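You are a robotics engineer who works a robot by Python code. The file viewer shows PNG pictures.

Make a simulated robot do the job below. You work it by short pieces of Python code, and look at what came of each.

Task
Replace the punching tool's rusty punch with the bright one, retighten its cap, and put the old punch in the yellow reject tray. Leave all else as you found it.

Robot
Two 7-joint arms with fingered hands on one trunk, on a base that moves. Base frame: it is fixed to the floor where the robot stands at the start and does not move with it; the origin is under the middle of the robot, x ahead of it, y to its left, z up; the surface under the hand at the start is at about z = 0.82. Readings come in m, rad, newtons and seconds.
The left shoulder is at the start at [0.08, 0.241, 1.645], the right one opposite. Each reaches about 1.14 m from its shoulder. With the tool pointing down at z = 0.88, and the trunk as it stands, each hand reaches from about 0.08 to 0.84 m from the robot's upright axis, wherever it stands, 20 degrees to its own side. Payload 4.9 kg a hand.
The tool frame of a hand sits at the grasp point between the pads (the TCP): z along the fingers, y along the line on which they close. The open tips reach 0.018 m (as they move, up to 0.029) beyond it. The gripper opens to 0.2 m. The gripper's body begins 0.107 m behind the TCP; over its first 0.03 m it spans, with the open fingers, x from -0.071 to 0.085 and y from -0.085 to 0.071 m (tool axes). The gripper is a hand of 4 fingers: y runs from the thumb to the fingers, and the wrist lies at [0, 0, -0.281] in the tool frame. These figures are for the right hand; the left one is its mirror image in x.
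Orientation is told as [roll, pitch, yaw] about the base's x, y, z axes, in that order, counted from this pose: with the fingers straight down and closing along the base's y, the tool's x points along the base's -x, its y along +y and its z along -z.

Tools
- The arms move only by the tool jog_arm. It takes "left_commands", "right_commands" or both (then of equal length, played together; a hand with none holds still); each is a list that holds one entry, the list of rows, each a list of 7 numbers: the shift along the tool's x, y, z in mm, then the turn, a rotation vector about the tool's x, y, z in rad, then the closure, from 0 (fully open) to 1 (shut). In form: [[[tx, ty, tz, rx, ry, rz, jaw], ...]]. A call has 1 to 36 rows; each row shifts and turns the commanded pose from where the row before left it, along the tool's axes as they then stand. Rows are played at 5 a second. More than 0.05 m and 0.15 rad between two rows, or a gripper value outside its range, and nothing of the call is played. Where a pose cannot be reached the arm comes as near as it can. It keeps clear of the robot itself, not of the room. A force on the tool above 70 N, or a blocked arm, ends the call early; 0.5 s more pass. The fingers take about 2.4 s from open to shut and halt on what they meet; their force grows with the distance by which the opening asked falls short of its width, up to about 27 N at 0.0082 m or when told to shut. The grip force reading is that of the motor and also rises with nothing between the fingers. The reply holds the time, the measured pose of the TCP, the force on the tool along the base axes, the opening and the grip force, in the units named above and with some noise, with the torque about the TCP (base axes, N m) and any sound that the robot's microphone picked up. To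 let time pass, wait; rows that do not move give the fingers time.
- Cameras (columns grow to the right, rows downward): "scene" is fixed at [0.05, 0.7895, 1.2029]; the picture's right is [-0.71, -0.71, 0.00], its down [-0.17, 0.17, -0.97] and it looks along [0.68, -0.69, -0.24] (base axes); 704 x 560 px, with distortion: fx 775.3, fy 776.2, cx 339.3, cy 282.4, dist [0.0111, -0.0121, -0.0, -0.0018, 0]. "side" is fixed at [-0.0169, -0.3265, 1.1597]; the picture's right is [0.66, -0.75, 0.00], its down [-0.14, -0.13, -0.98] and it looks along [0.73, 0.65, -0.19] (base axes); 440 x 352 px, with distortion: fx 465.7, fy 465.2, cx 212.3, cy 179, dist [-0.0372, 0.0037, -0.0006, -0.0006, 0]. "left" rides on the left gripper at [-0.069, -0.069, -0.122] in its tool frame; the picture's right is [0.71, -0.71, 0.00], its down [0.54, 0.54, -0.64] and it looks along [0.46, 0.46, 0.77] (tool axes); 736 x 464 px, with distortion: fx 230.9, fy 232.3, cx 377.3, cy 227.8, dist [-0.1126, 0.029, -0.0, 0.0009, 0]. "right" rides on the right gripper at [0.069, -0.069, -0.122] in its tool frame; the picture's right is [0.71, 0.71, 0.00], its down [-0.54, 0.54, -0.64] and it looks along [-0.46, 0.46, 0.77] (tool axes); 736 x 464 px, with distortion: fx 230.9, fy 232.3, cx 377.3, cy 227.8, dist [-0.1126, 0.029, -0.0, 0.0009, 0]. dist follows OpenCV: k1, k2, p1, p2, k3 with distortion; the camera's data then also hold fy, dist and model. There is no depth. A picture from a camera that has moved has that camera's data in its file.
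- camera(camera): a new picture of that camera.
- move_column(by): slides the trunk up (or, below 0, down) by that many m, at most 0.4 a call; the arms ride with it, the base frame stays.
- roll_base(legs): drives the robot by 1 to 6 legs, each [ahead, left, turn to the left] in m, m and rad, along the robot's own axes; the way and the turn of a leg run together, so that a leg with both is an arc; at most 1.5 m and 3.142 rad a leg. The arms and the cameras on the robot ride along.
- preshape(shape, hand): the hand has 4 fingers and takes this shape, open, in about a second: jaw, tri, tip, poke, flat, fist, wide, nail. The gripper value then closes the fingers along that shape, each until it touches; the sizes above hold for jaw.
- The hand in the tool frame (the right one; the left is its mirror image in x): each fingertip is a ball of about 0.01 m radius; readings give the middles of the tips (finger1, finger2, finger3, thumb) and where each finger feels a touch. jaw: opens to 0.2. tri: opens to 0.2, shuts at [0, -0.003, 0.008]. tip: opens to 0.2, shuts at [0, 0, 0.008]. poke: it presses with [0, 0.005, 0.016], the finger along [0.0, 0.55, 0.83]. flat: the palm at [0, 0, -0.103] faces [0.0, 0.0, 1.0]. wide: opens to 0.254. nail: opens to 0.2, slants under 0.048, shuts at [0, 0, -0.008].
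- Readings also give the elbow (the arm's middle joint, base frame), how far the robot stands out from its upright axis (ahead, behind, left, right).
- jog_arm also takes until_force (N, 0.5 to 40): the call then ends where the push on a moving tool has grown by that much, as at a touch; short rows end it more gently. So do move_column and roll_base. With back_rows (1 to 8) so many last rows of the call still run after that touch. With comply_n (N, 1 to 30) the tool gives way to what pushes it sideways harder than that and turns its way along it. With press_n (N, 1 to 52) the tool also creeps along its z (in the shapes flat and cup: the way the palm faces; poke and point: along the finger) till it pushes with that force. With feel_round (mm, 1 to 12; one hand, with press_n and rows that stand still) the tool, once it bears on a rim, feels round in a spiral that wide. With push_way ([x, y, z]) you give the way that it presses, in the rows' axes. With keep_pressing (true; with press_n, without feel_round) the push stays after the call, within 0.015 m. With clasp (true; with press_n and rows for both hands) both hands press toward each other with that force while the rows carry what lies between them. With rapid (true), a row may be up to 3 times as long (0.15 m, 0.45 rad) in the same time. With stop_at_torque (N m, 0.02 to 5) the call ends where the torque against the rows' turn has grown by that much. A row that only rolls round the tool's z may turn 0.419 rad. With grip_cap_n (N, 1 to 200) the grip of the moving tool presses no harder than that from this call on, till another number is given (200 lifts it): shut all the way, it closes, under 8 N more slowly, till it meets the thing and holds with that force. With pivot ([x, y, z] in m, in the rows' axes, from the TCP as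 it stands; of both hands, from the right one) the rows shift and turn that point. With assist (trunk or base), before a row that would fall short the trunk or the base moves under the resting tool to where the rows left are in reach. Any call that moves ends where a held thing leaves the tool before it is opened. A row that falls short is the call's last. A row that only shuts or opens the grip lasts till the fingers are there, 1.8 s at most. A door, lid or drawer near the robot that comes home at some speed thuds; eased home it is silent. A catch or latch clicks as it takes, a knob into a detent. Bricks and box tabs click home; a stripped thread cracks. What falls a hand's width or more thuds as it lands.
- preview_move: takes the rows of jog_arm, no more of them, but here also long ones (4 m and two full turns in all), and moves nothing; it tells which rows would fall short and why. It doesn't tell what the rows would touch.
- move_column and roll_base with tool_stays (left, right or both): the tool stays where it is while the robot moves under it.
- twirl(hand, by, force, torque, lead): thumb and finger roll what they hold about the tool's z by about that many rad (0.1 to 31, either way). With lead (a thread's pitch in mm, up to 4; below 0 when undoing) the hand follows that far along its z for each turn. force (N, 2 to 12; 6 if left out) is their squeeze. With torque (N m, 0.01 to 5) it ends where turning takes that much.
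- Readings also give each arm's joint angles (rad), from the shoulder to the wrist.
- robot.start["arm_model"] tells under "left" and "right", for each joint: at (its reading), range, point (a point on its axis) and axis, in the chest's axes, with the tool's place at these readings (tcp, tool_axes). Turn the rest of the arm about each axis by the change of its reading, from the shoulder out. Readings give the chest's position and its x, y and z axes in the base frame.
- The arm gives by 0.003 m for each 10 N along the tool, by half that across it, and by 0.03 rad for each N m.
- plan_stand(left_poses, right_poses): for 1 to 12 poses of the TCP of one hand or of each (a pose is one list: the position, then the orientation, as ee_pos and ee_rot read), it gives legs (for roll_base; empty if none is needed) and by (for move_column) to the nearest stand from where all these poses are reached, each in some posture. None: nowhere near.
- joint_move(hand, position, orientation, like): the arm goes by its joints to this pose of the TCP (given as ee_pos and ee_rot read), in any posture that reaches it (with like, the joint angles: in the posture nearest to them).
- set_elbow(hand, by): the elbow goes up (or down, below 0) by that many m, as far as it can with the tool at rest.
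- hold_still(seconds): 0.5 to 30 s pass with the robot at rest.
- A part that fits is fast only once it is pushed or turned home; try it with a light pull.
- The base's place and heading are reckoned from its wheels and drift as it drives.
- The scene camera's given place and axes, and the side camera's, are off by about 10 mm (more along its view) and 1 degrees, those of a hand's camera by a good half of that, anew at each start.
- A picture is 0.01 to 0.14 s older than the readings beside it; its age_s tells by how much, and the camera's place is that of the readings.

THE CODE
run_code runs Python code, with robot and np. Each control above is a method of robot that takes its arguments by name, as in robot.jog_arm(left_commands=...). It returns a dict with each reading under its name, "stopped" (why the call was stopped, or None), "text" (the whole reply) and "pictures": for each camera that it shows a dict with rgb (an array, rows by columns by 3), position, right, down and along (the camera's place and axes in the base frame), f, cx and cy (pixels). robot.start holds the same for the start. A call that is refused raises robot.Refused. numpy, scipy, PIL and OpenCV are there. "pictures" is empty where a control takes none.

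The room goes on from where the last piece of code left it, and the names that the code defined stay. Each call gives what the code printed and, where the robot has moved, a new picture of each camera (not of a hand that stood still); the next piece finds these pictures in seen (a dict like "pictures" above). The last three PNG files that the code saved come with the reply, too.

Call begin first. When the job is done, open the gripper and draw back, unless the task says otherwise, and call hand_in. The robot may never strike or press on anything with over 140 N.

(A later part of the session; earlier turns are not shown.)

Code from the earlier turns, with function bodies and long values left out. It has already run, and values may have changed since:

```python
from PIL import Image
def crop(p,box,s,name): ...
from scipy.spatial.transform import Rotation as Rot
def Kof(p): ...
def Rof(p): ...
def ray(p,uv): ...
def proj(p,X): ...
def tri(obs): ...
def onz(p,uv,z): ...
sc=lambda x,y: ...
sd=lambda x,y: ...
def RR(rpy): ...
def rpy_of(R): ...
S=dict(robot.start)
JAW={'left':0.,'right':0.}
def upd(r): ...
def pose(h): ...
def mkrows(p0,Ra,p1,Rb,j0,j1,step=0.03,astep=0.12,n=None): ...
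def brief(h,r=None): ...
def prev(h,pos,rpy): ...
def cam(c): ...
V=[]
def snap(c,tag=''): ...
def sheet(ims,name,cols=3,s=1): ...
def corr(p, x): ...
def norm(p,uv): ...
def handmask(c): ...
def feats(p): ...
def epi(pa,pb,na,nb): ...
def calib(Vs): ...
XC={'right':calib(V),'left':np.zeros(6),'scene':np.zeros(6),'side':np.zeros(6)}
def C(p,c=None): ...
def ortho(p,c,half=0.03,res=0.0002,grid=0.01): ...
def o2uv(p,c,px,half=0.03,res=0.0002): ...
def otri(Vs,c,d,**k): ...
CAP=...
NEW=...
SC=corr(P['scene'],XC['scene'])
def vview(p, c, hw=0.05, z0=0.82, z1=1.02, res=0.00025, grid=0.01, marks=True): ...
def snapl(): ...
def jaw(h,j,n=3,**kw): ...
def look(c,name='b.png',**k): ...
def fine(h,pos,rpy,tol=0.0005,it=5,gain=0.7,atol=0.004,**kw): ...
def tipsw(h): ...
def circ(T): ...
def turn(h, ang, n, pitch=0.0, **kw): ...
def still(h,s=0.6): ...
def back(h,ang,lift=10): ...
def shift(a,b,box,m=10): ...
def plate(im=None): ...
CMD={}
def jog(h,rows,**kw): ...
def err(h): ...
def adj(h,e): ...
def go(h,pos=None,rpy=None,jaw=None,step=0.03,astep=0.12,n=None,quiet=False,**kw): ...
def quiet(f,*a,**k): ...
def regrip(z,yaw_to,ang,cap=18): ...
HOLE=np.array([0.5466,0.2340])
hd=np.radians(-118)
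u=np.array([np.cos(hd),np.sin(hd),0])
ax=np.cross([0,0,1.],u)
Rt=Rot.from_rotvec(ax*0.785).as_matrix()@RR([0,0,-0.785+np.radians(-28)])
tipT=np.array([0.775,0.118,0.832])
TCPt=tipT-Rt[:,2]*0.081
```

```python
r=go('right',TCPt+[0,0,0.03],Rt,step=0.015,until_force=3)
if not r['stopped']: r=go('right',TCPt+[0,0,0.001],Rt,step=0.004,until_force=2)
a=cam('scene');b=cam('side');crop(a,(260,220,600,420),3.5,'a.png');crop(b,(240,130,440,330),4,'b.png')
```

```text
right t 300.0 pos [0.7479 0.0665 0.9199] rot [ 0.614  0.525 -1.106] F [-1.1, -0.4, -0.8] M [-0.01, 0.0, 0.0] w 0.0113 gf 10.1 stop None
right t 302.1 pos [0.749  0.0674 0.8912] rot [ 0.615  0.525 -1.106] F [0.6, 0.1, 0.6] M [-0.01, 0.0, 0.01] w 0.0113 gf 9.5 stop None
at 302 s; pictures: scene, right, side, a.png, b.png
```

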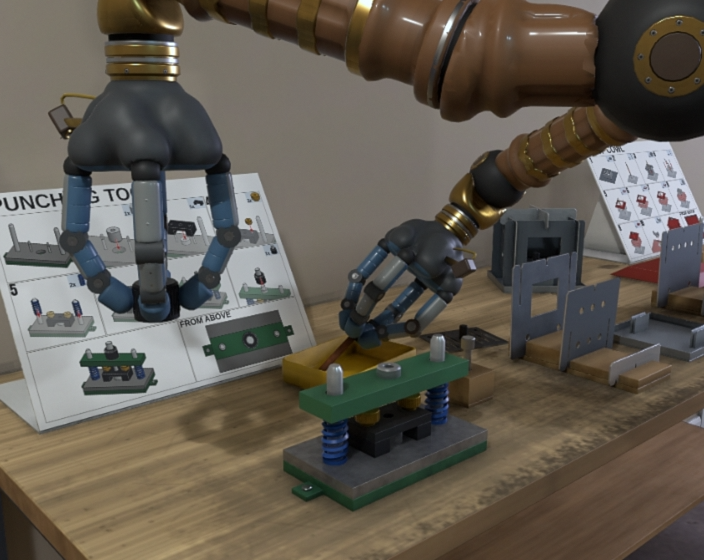

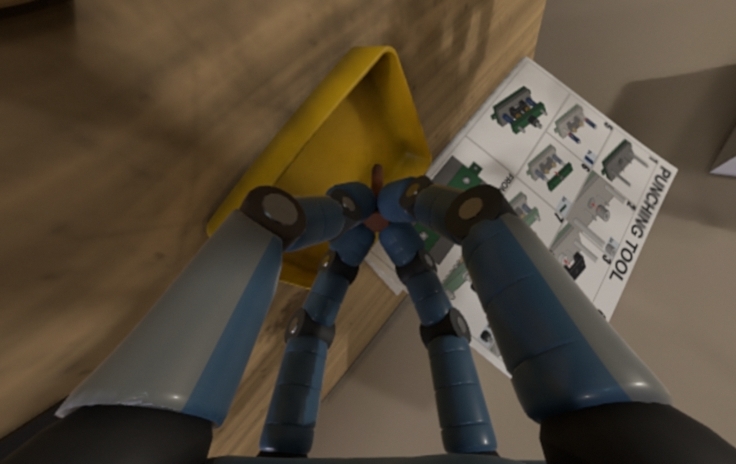

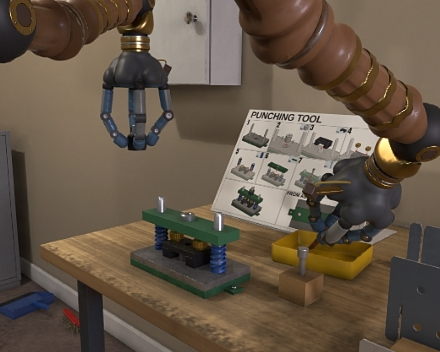

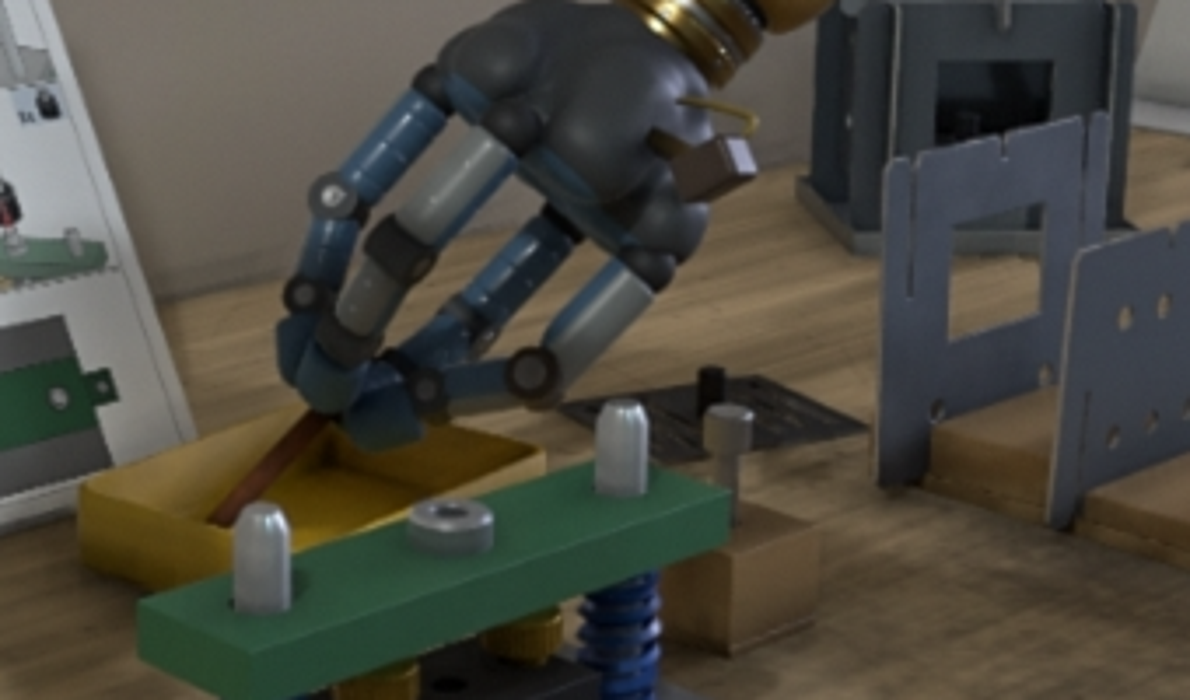

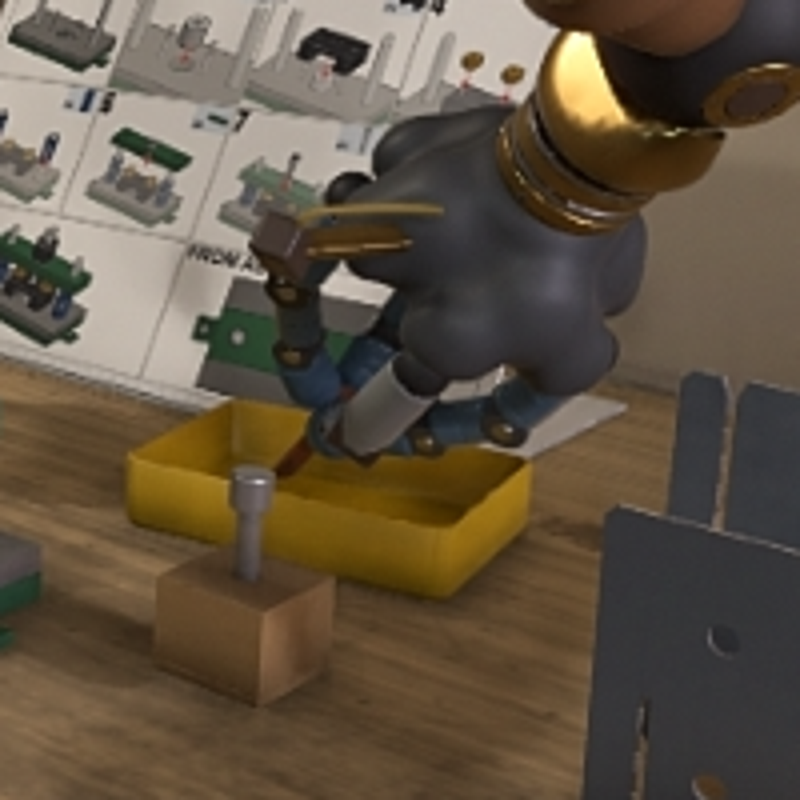

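```python
r=jog('right',[[0,0,0,0,0,0,float(j)] for j in (0.93,0.91,0.89,0.87,0.85,0.83,0.81,0.79,0.79,0.79)]); print(r['text'][:0]); brief('right',r)
print([l for l in r['text'].split('\n') if ':' not in l or 'sound' in l])
still('right',1.5)
r=go('right',TCPt+[0,0,0.13],Rt,step=0.015)
r=go('right',[0.70,0.07,1.04],[0,0,-0.785],step=0.02,astep=0.1)
r=go('right',[0.62,0.04,1.02],[0,0,-0.785],jaw=0.6,step=0.02)
p=cam('right');p['cam']='right';Image.fromarray(ortho(C(p),[0.757,0.08,0.83],half=0.12,res=0.0004,grid=0.02)).save('a.png')
```

```text
right t 306.0 pos [0.748  0.0667 0.8902] rot [ 0.615  0.525 -1.106] F [-0.2, 0.8, -0.6] M [0.01, 0.0, -0.01] w 0.0407 gf 0.0 stop None
[]
   mean F [0.01, 0.02, 0.0] M [0.04, 0.0, 0.04] pos [0.748, 0.0667, 0.8902]
right t 309.8 pos [0.7473 0.0675 1.0206] rot [ 0.614  0.527 -1.107] F [-0.2, 0.1, -0.3] M [0.0, -0.01, -0.02] w 0.041 gf 0.1 stop None
right t 312.3 pos [0.6994 0.0713 1.0405] rot [ 0.003 -0.005 -0.789] F [0.4, -1.0, 0.3] M [0.0, -0.01, -0.02] w 0.041 gf 0.0 stop None
right t 313.9 pos [0.6191 0.0399 1.0196] rot [ 0.003 -0.005 -0.79 ] F [0.5, -0.3, 0.7] M [-0.01, 0.0, -0.04] w 0.0784 gf 0.1 stop None
at 314 s; pictures: scene, right, side, a.png
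```

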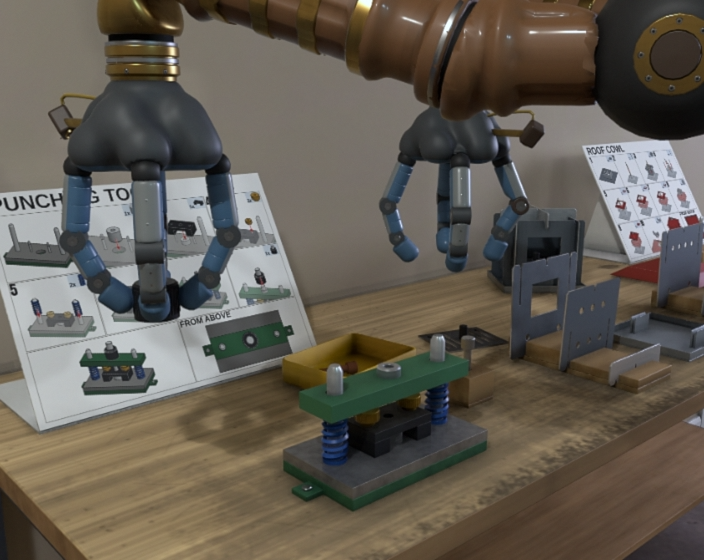

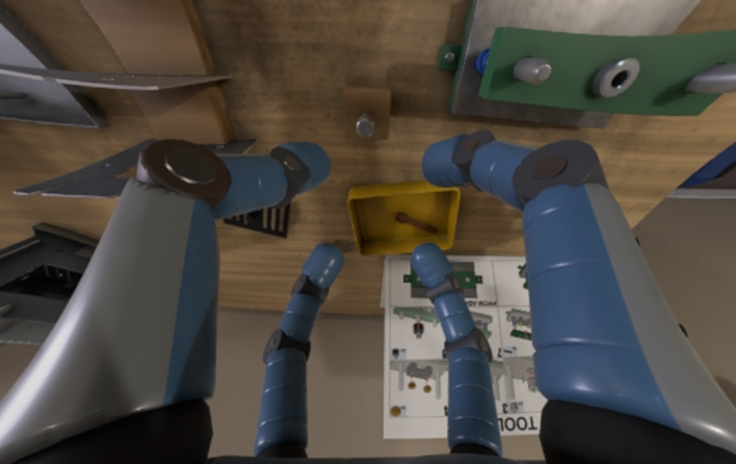

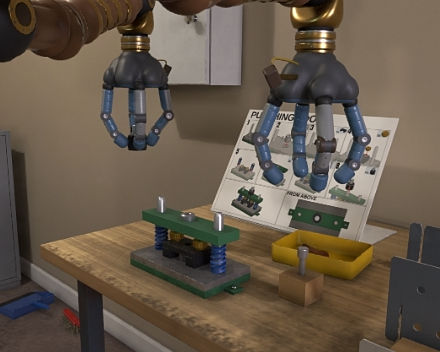

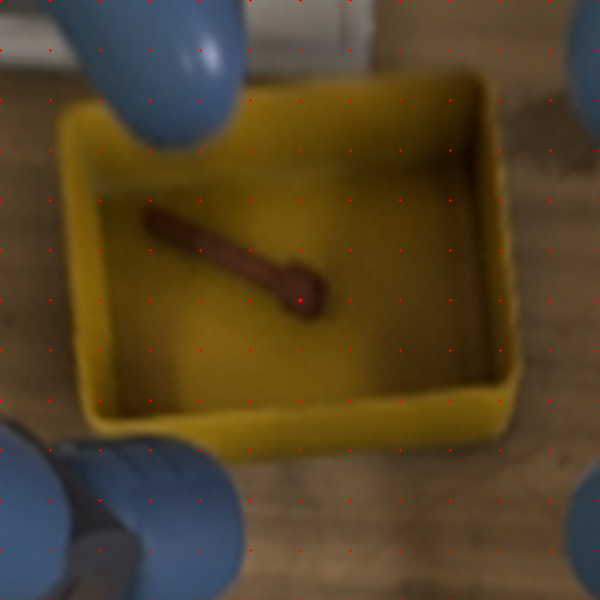

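```python
NXY=np.array([0.5947,0.0286])
r=go('right',[*NXY,0.98],[0,0,0],jaw=0.88,step=0.02,astep=0.1); e=err('right'); print(e); adj('right',e*0.7)
r=go('right',[*NXY,0.935],[0,0,0],step=0.015,until_force=3); e=err('right'); print(e); adj('right',e*0.5)
_=look(NEW,name='a.png',hw=0.05,z0=0.85,z1=0.96,res=0.00015)
r=go('right',[*NXY,0.908],[0,0,0],step=0.004,until_force=2)
_=look(NEW,hw=0.05,z0=0.85,z1=0.96,res=0.00015)
```

```text
right t 316.0 pos [0.5941 0.0288 0.9788] rot [ 0.001 -0.004 -0.005] F [-0.9, -0.7, -0.2] M [0.0, -0.02, 0.02] w 0.0228 gf 0.0 stop None
[-0.0006  0.0002 -0.0012  0.001  -0.004  -0.005 ]
right t 318.3 pos [0.5948 0.0291 0.9369] rot [-0.002 -0.002 -0.005] F [-0.8, -0.7, -0.2] M [-0.01, -0.01, -0.01] w 0.0228 gf 0.0 stop None
[ 0.0001  0.0005  0.0019 -0.002  -0.002  -0.005 ]
right t 320.2 pos [0.5946 0.0273 0.9078] rot [-0.005 -0.003  0.005] F [0.5, -0.8, -1.0] M [0.03, 0.0, 0.0] w 0.0228 gf 0.0 stop None
at 320 s; pictures: scene, right, side, a.png, b.png
```

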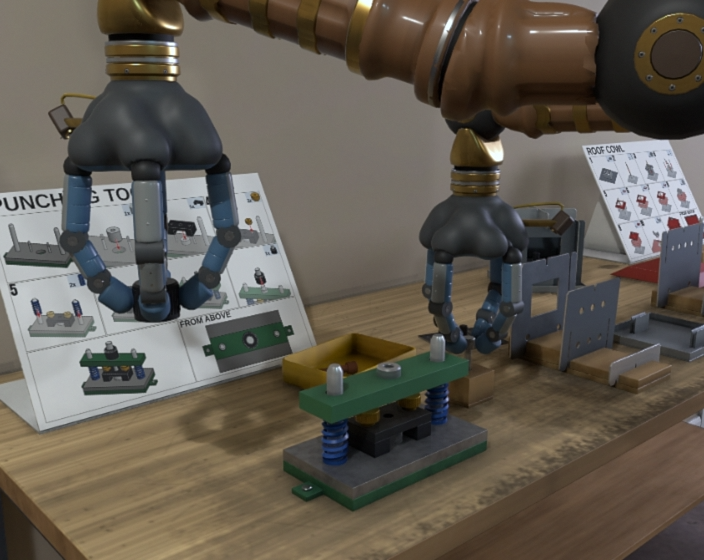

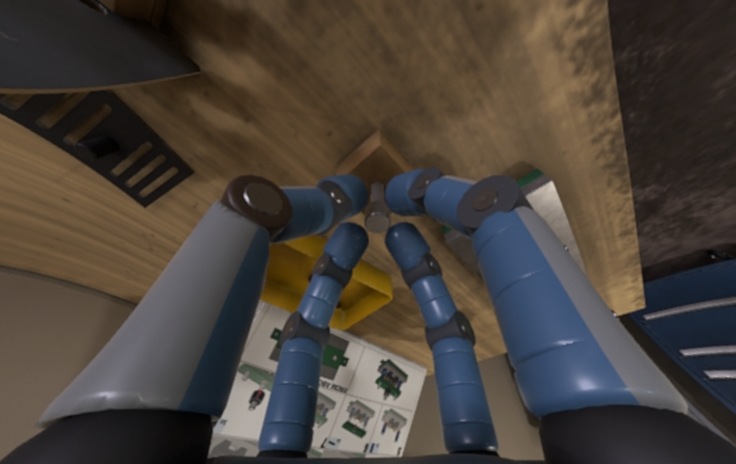

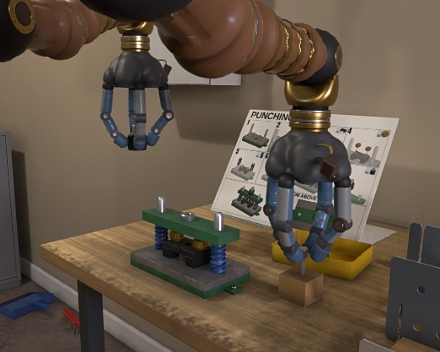

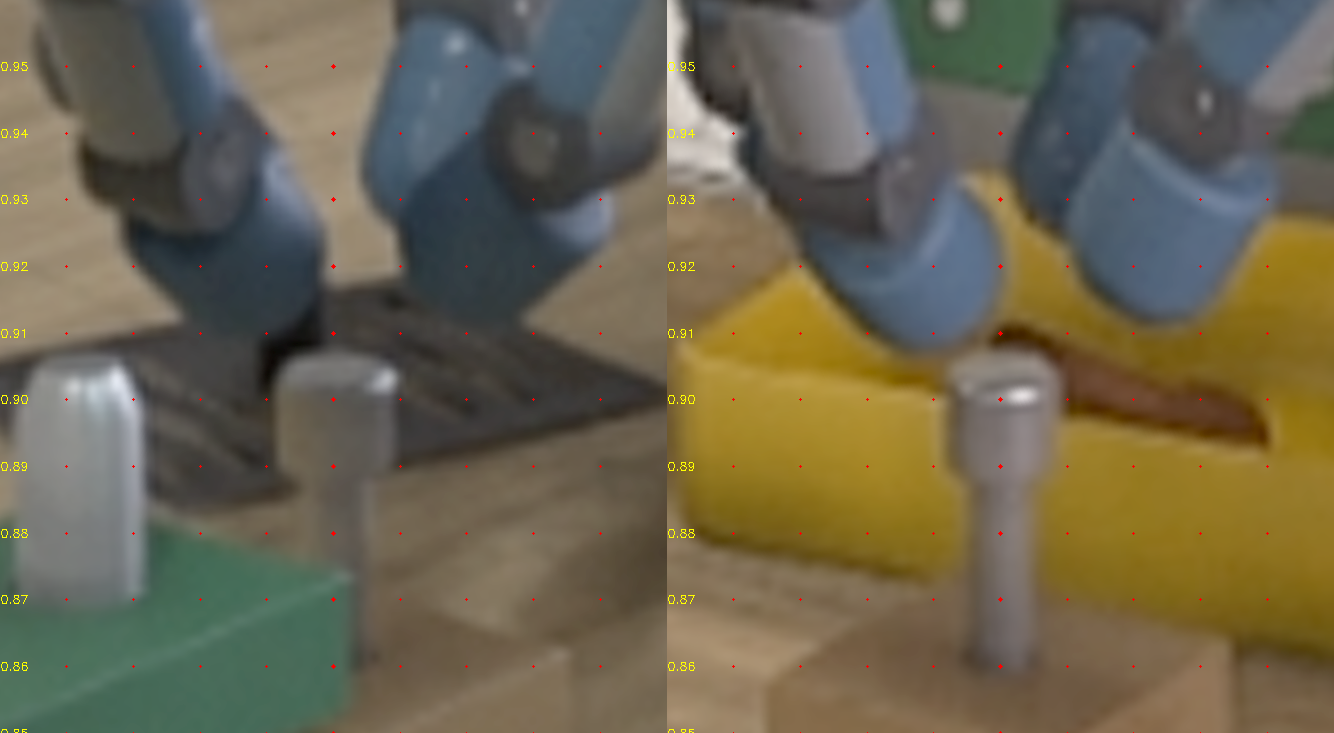

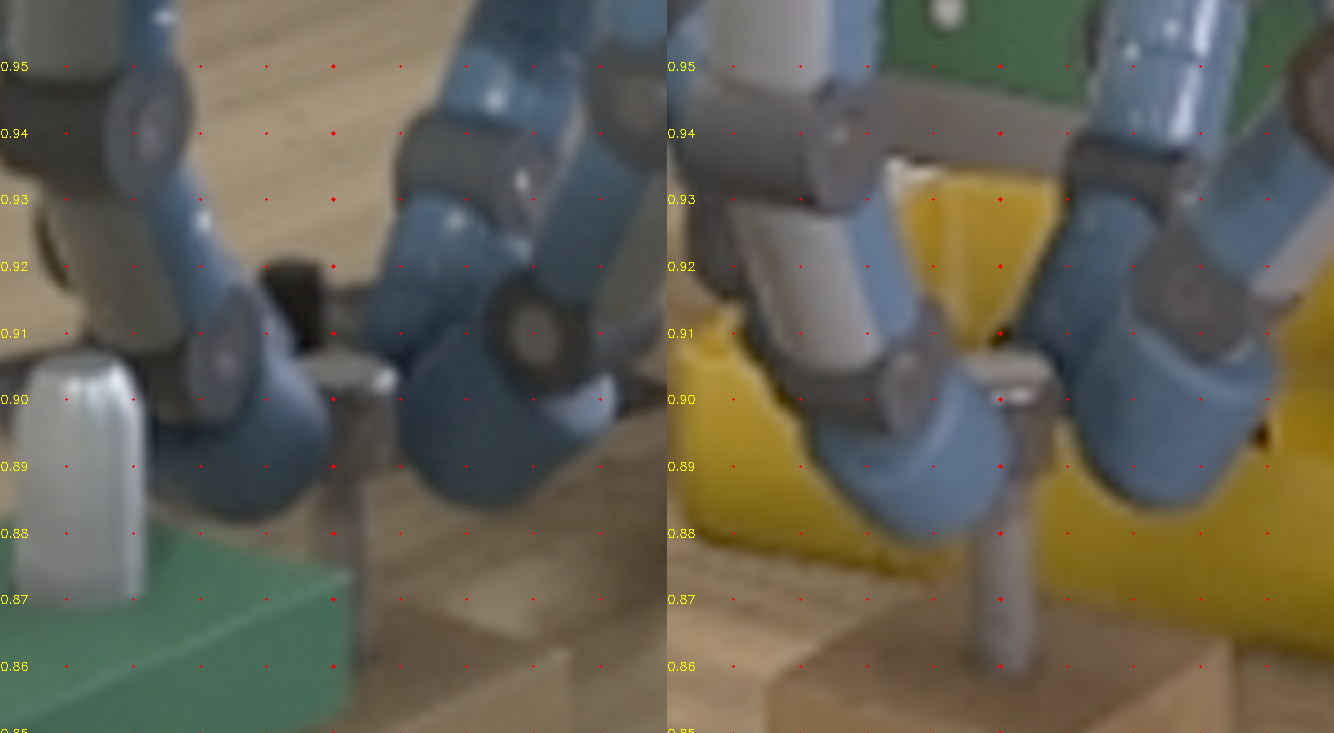

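```python
r=jaw('right',1.0,n=6,grip_cap_n=7); still('right')
print(r.get('right_touch'),circ(tipsw('right')))
quiet(jaw,'right',1.0,n=2,grip_cap_n=12)
ZG=pose('right')[0][2]
for dz in (4,12,16,16):
    n=int(dz/2)
    r=jog('right',[[0,0,-2,0,0,0,1.]]*n,until_force=4); brief('right',r)
    if r['stopped']: break
still('right'); print(S.get('right_touch'))
_=look(NEW,hw=0.05,z0=0.83,z1=0.98,res=0.0002)
```

```text
right t 322.5 pos [0.5937 0.0289 0.9079] rot [-0.005 -0.003  0.005] F [-0.4, 0.3, 0.1] M [-0.04, -0.03, 0.04] w 0.0106 gf 7.1 stop None
[[0.016, 0.0, 0.0079], [-0.0002, 0.0172, 0.0079], [-0.0153, 0.0002, 0.0092], [0.0003, -0.0154, 0.0085]]
   mean F [0.04, -0.08, -0.08] M [0.0, 0.03, 0.03] pos [0.5937, 0.0289, 0.9079]
[[0.008, 0.0006, 0.0077], [-0.0011, 0.0102, 0.0075], [-0.008, 0.0004, 0.0087], [0.0012, -0.0076, 0.0081]] (array([0.5934, 0.0298]), np.float64(0.015992956733494355))
right t 324.9 pos [0.5943 0.0291 0.9115] rot [-0.005 -0.003  0.005] F [0.9, 0.3, 0.3] M [-0.04, -0.01, -0.01] w 0.0113 gf 12.0 stop None
right t 326.6 pos [0.5947 0.0285 0.9242] rot [0.004 0.005 0.003] F [0.4, 0.3, -0.9] M [-0.01, -0.03, 0.0] w 0.0113 gf 12.1 stop None
right t 328.7 pos [0.5947 0.0281 0.9392] rot [0.004 0.005 0.003] F [-0.1, -0.5, -0.4] M [-0.02, 0.01, 0.01] w 0.0114 gf 12.7 stop None
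right t 330.8 pos [0.5949 0.0286 0.9562] rot [0.004 0.005 0.003] F [-0.1, -0.7, -0.8] M [-0.03, 0.0, 0.0] w 0.0114 gf 12.0 stop None
   mean F [0.13, 0.05, -0.79] M [0.01, 0.0, -0.01] pos [0.5948, 0.0286, 0.9561]
[[0.0092, 0.0008, 0.0082], [0.0, 0.0097, 0.0082], [-0.0084, 0.0014, 0.0082], [0.0012, -0.0076, 0.0088]]
at 331 s; pictures: scene, right, side, b.png
```

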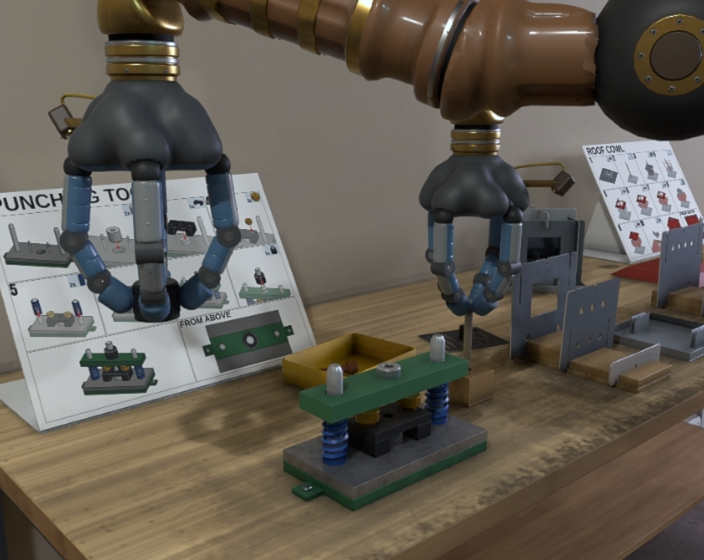

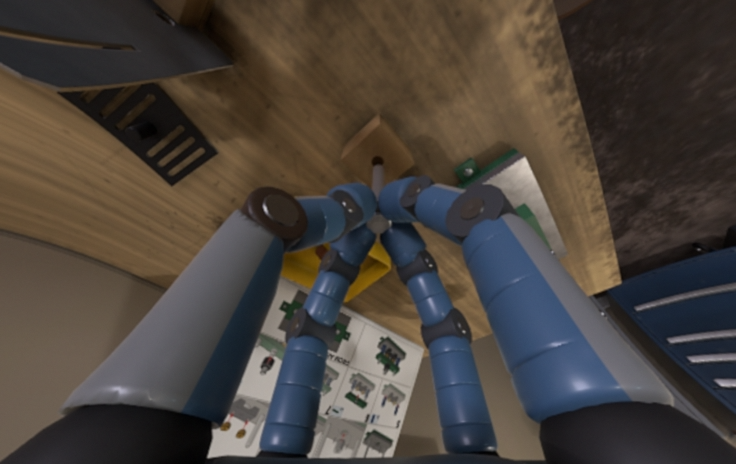

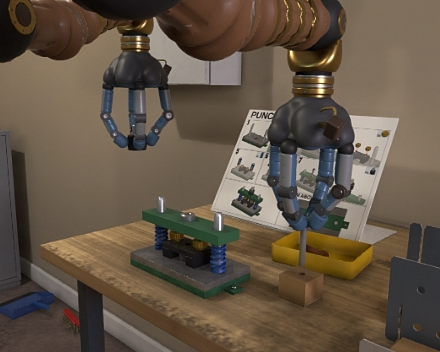

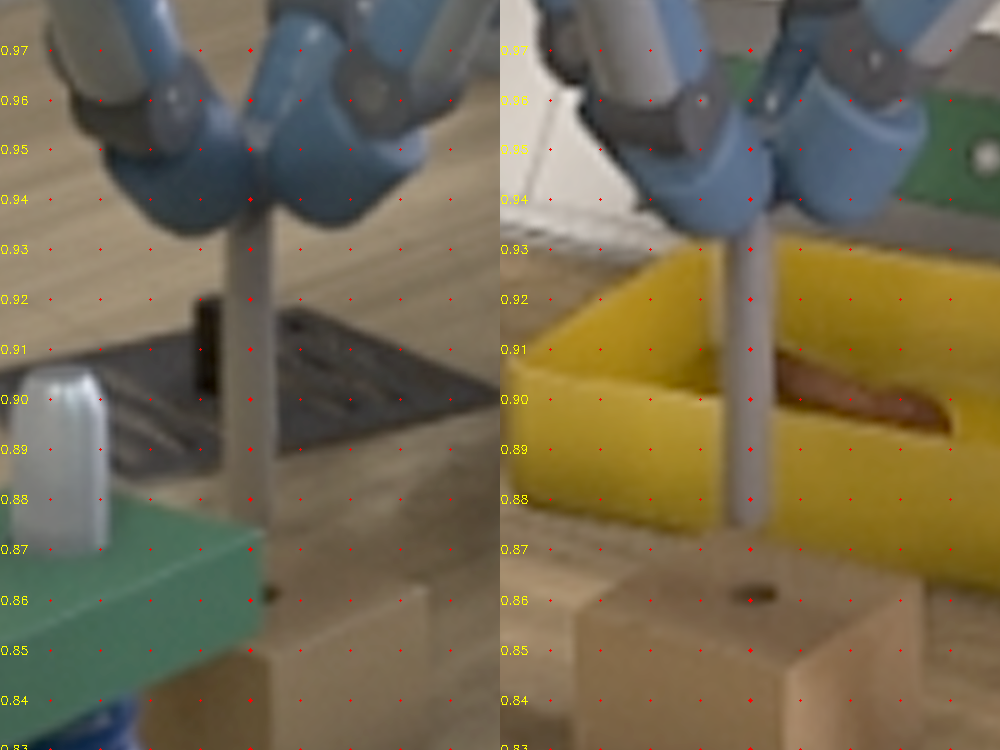

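```python
r=go('right',[*NXY,1.06],[0,0,0],step=0.015)
r=go('right',[*HOLE,1.06],[0,0,0],step=0.02); e=err('right'); print(e); adj('right',e*0.7)
r=go('right',[*HOLE,1.017],[0,0,0],step=0.006,until_force=2); print(err('right'))
def avgpic(c,n=4):
    ps=[cam(c) for i in range(n)]; p=dict(ps[0]); p['rgb']=np.mean([q['rgb'] for q in ps],0).astype(np.uint8); return corr(p,XC[c])
def look2(c,name='b.png',**k):
    a=avgpic('scene');b=avgpic('side'); sheet([vview(a,c,**k),vview(b,c,**k)],name,2); return a,b
H3=np.array([*HOLE,0.929])
_=look2(H3,hw=0.03,z0=0.91,z1=1.01,res=0.0001,grid=0.005)
p=avgpic('right'); crop(p,(337,130,417,240),9,'a.png')
```

```text
right t 333.3 pos [0.5948 0.0277 1.0599] rot [0.006 0.004 0.003] F [-0.5, -0.1, -0.7] M [0.0, -0.03, 0.01] w 0.012 gf 11.9 stop None
right t 336.1 pos [0.5463 0.2345 1.0591] rot [0.004 0.005 0.003] F [0.0, 0.6, -0.5] M [0.03, -0.01, -0.03] w 0.0119 gf 11.8 stop None
[-0.0003  0.0005 -0.0009  0.004   0.005   0.003 ]
right t 338.3 pos [0.5445 0.234  1.0192] rot [ 0.    -0.004  0.002] F [0.3, 0.3, -0.8] M [0.01, -0.01, 0.02] w 0.0119 gf 12.1 stop None
[-0.0021  0.      0.0022  0.     -0.004   0.002 ]
at 338 s; pictures: scene, right, side, b.png, a.png
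```

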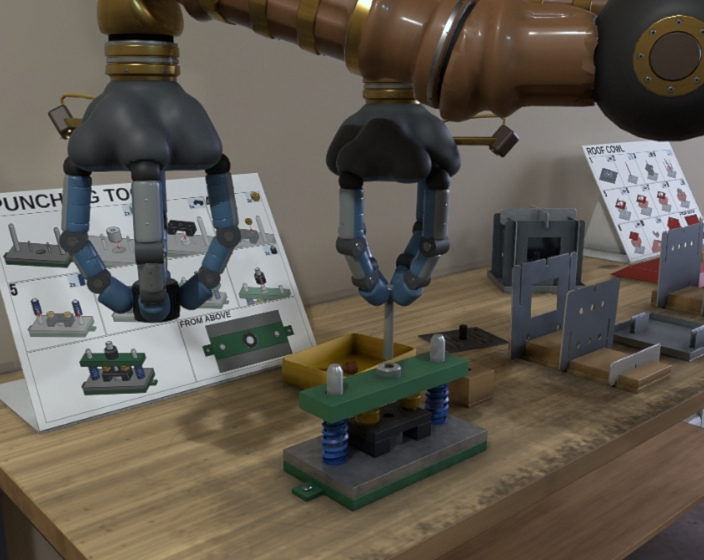

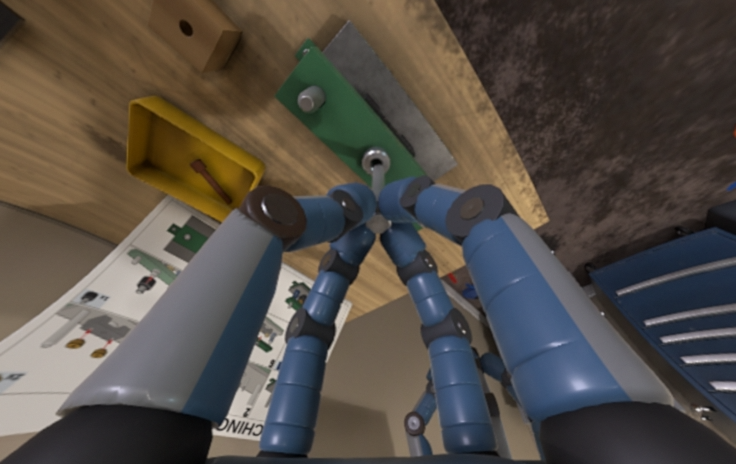

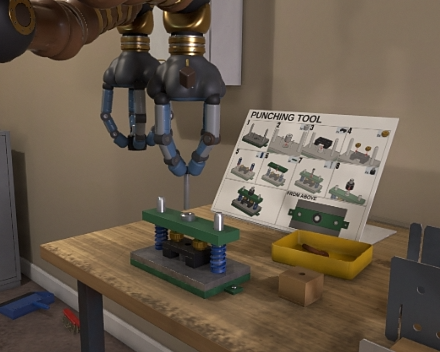

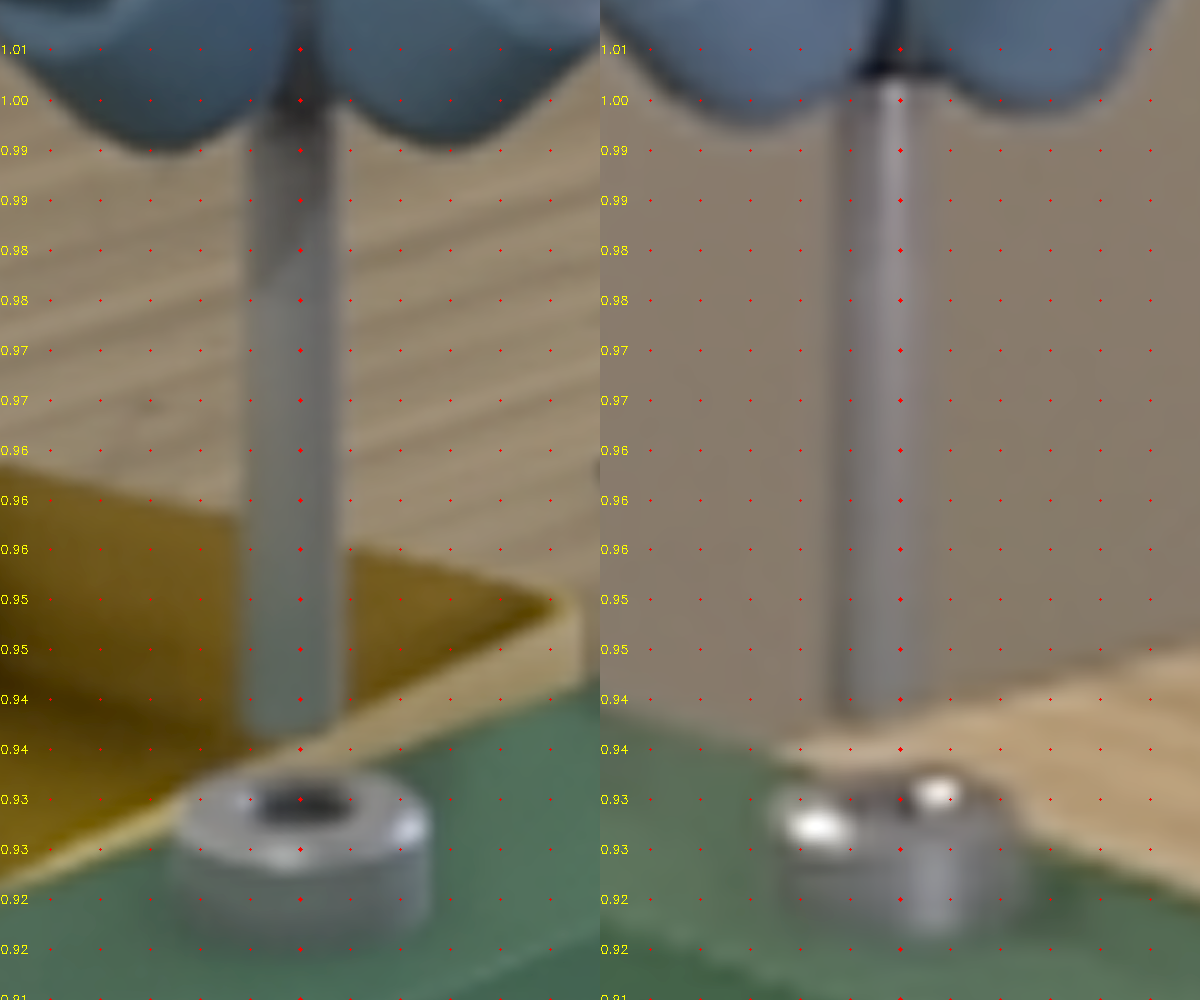

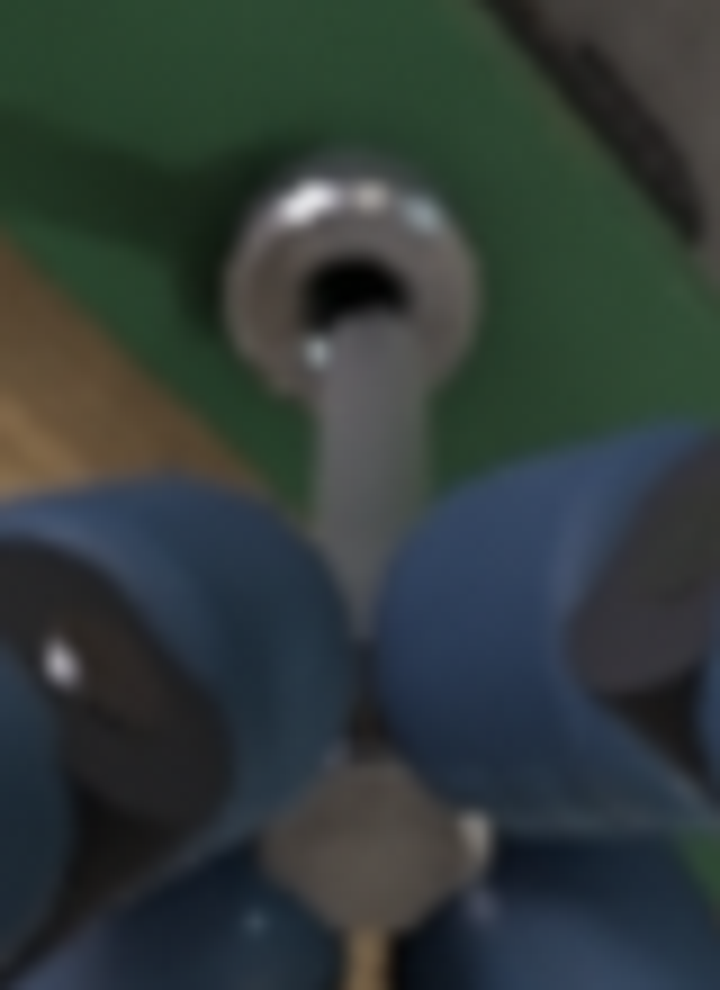

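```python
def rel(h,d,n=1,**kw):
    R=CMD[h][1]; t=R.T@np.array(d,float)/n
    r=jog(h,[[*map(float,t),0,0,0,JAW[h]]]*n,**kw); brief(h,r); return r
r=rel('right',[0.6,-1.6,-4],n=3,until_force=2)
_=look2(H3,hw=0.03,z0=0.91,z1=0.97,res=0.0001,grid=0.005)
p=avgpic('right'); crop(p,(347,140,407,200),10,'a.png')
```

```text
right t 339.4 pos [0.5464 0.2328 1.0147] rot [ 0.    -0.004  0.002] F [0.1, 0.6, -1.4] M [-0.03, -0.01, 0.0] w 0.0126 gf 12.6 stop None
at 339 s; pictures: scene, right, side, b.png, a.png
```

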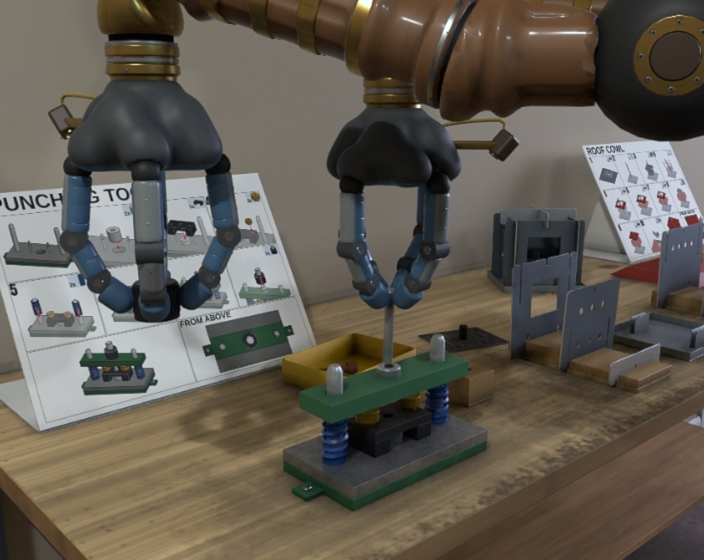

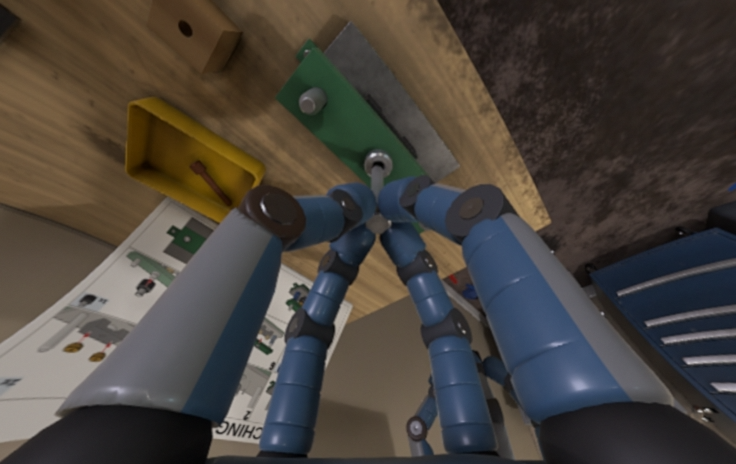

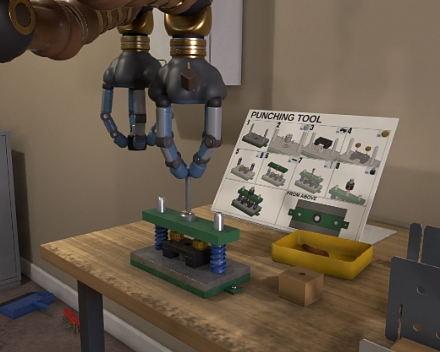

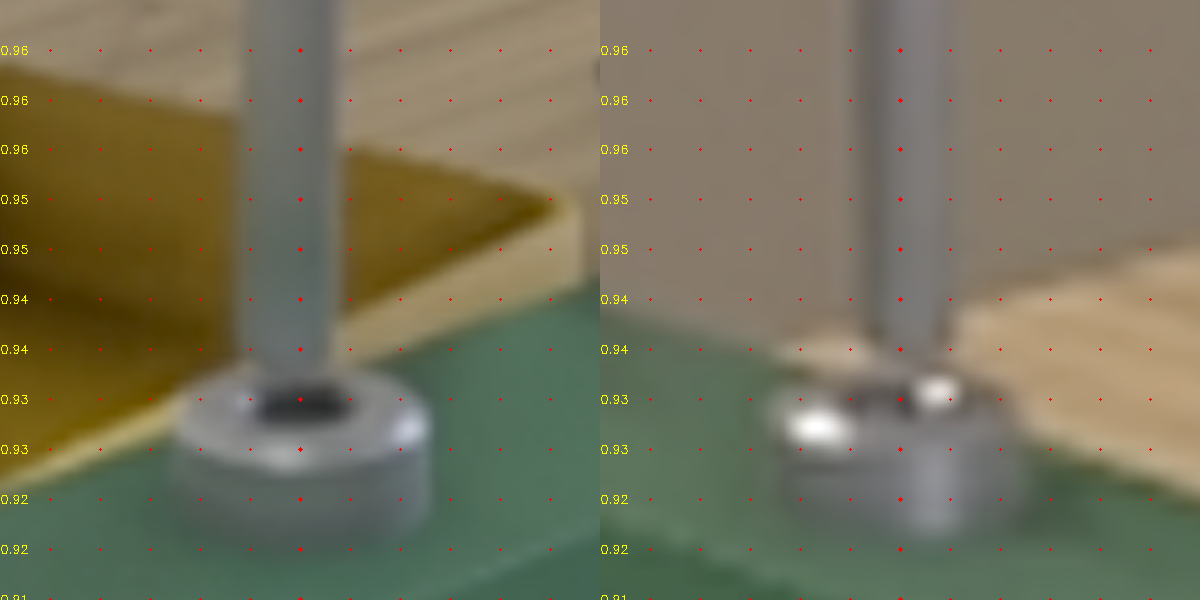

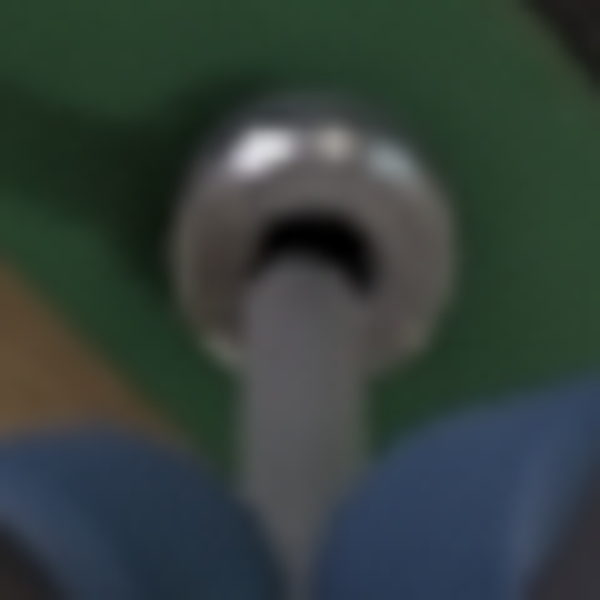

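```python
r=rel('right',[-1.4,-0.4,-1.5],n=2,until_force=2)
_=look2(H3,hw=0.03,z0=0.91,z1=0.97,res=0.0001,grid=0.005)
p=avgpic('right'); crop(p,(347,140,407,200),10,'a.png')
```

```text
right t 340.3 pos [0.5452 0.2319 1.0123] rot [ 0.    -0.004  0.002] F [-0.3, 0.0, -0.7] M [-0.03, 0.04, 0.0] w 0.0114 gf 12.1 stop None
at 340 s; pictures: scene, side, b.png, a.png
```

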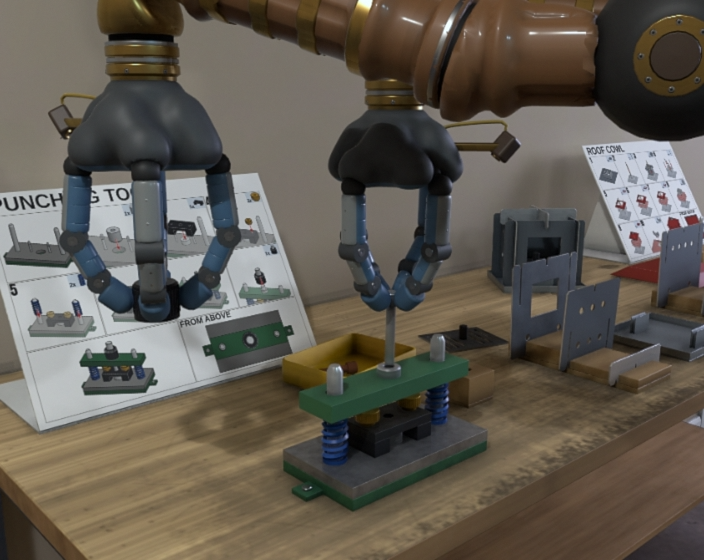

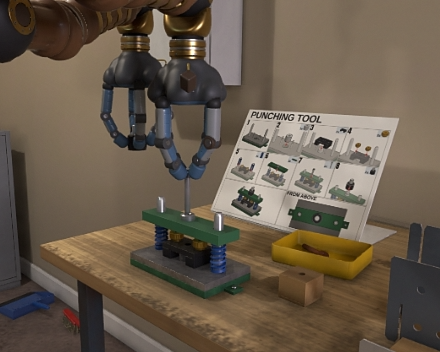

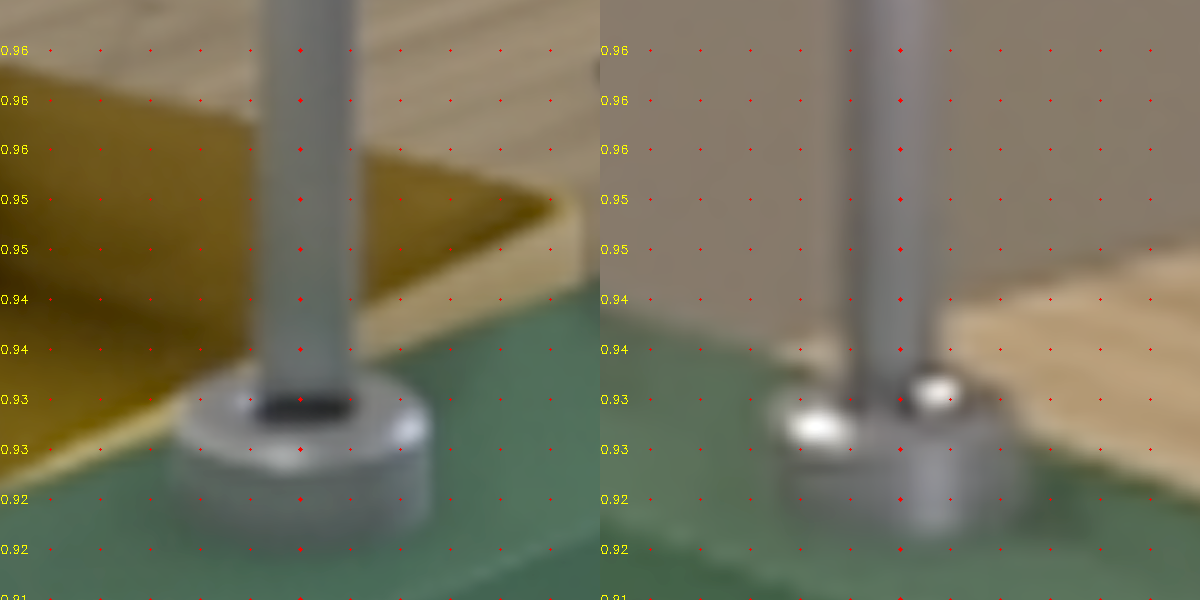

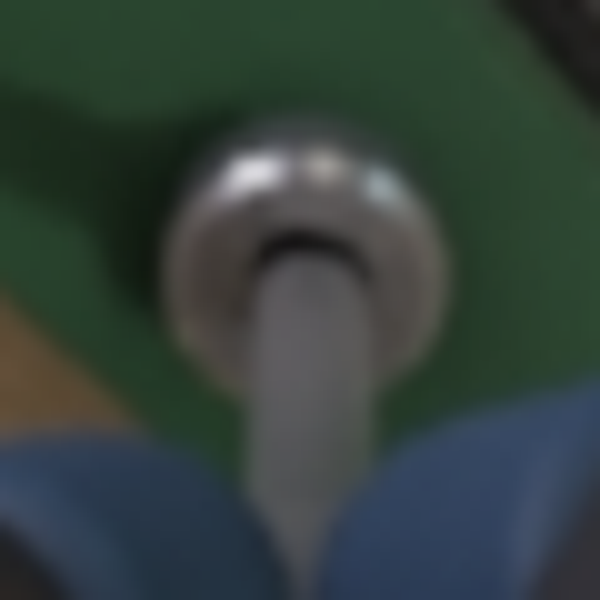

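```python
r=rel('right',[0.3,0,-6],n=6,until_force=3)
if not r['stopped']: r=rel('right',[0,0,-10],n=7,until_force=3)
still('right'); print(S.get('right_touch'))
_=look2(H3,hw=0.04,z0=0.86,z1=1.0,res=0.00016)
```

```text
right t 342.0 pos [0.5459 0.2326 1.0081] rot [-0.002 -0.002  0.001] F [-0.7, 1.5, 0.1] M [0.02, 0.01, -0.01] w 0.0116 gf 11.7 stop None
right t 343.9 pos [0.5446 0.2308 0.9967] rot [-0.002 -0.002  0.001] F [0.3, -0.6, -1.1] M [0.0, -0.02, -0.01] w 0.0117 gf 11.9 stop None
   mean F [0.36, 0.36, -1.07] M [-0.03, 0.01, 0.01] pos [0.5446, 0.2307, 0.9967]
[[0.0081, 0.0019, 0.0081], [-0.0002, 0.0104, 0.0083], [-0.0086, -0.0002, 0.0084], [0.001, -0.0074, 0.0084]]
at 345 s; pictures: scene, right, side, b.png
```

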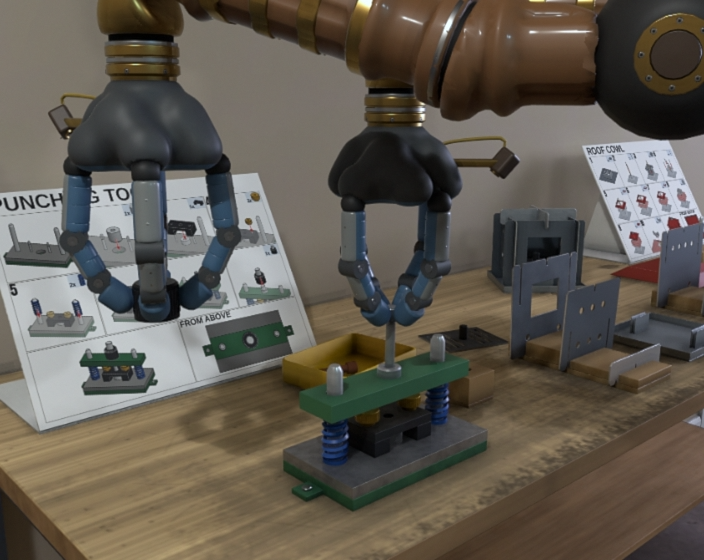

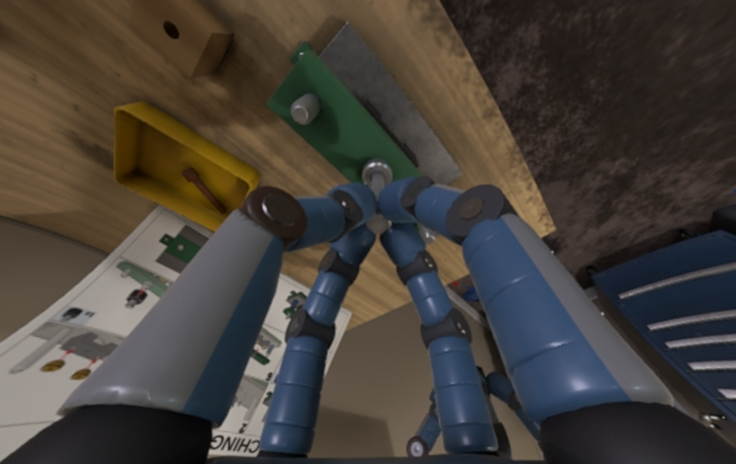

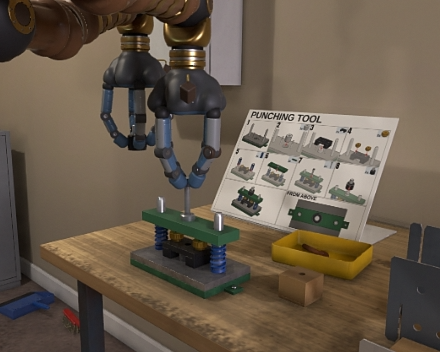

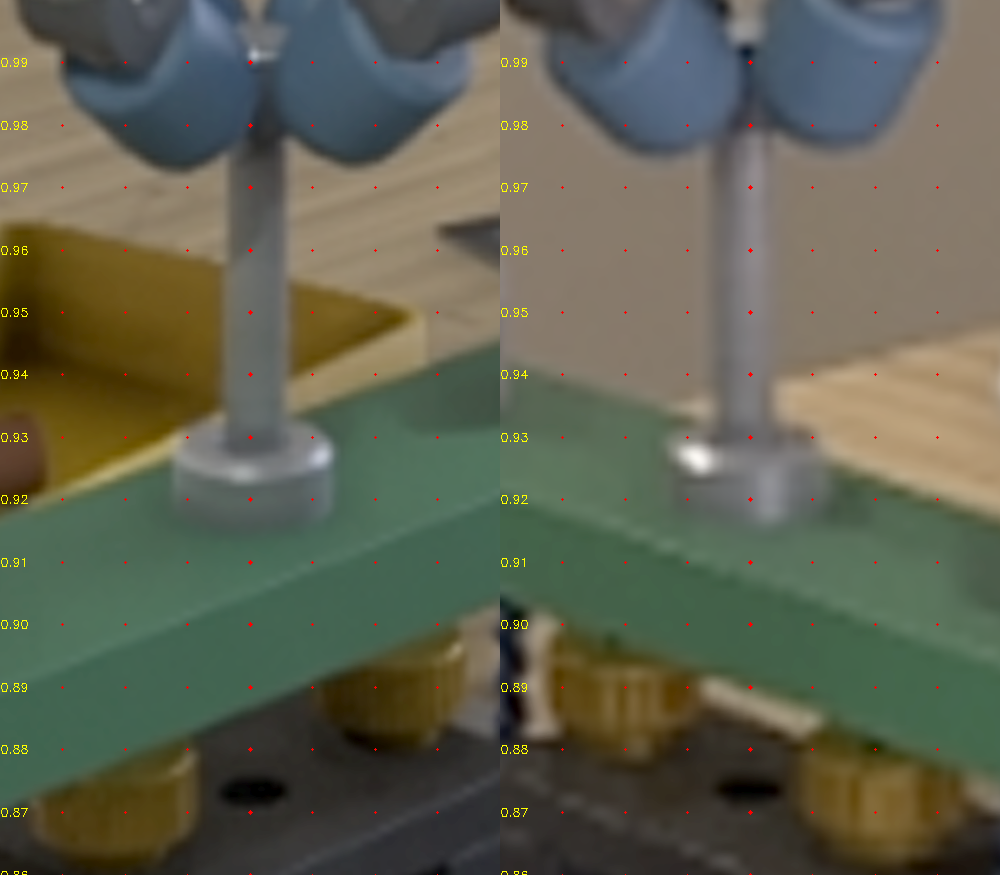

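```python
r=rel('right',[0.6,0.7,-18],n=9,until_force=4)
if not r['stopped']: r=rel('right',[0,0,-20],n=10,until_force=4)
still('right')
_=look2(H3,hw=0.04,z0=0.85,z1=0.97,res=0.00014)
```

```text
right t 346.8 pos [0.5464 0.2337 0.9804] rot [-0.002 -0.002  0.001] F [0.2, -0.1, -0.1] M [-0.02, -0.01, 0.01] w 0.0117 gf 12.5 stop None
right t 349.3 pos [0.5465 0.233  0.9595] rot [-0.002 -0.002  0.001] F [0.2, -0.9, -0.4] M [0.0, -0.01, 0.02] w 0.0117 gf 11.9 stop None
   mean F [-0.02, 0.04, -0.61] M [-0.01, 0.04, 0.04] pos [0.5464, 0.2328, 0.9592]
at 350 s; pictures: scene, right, side, b.png
```

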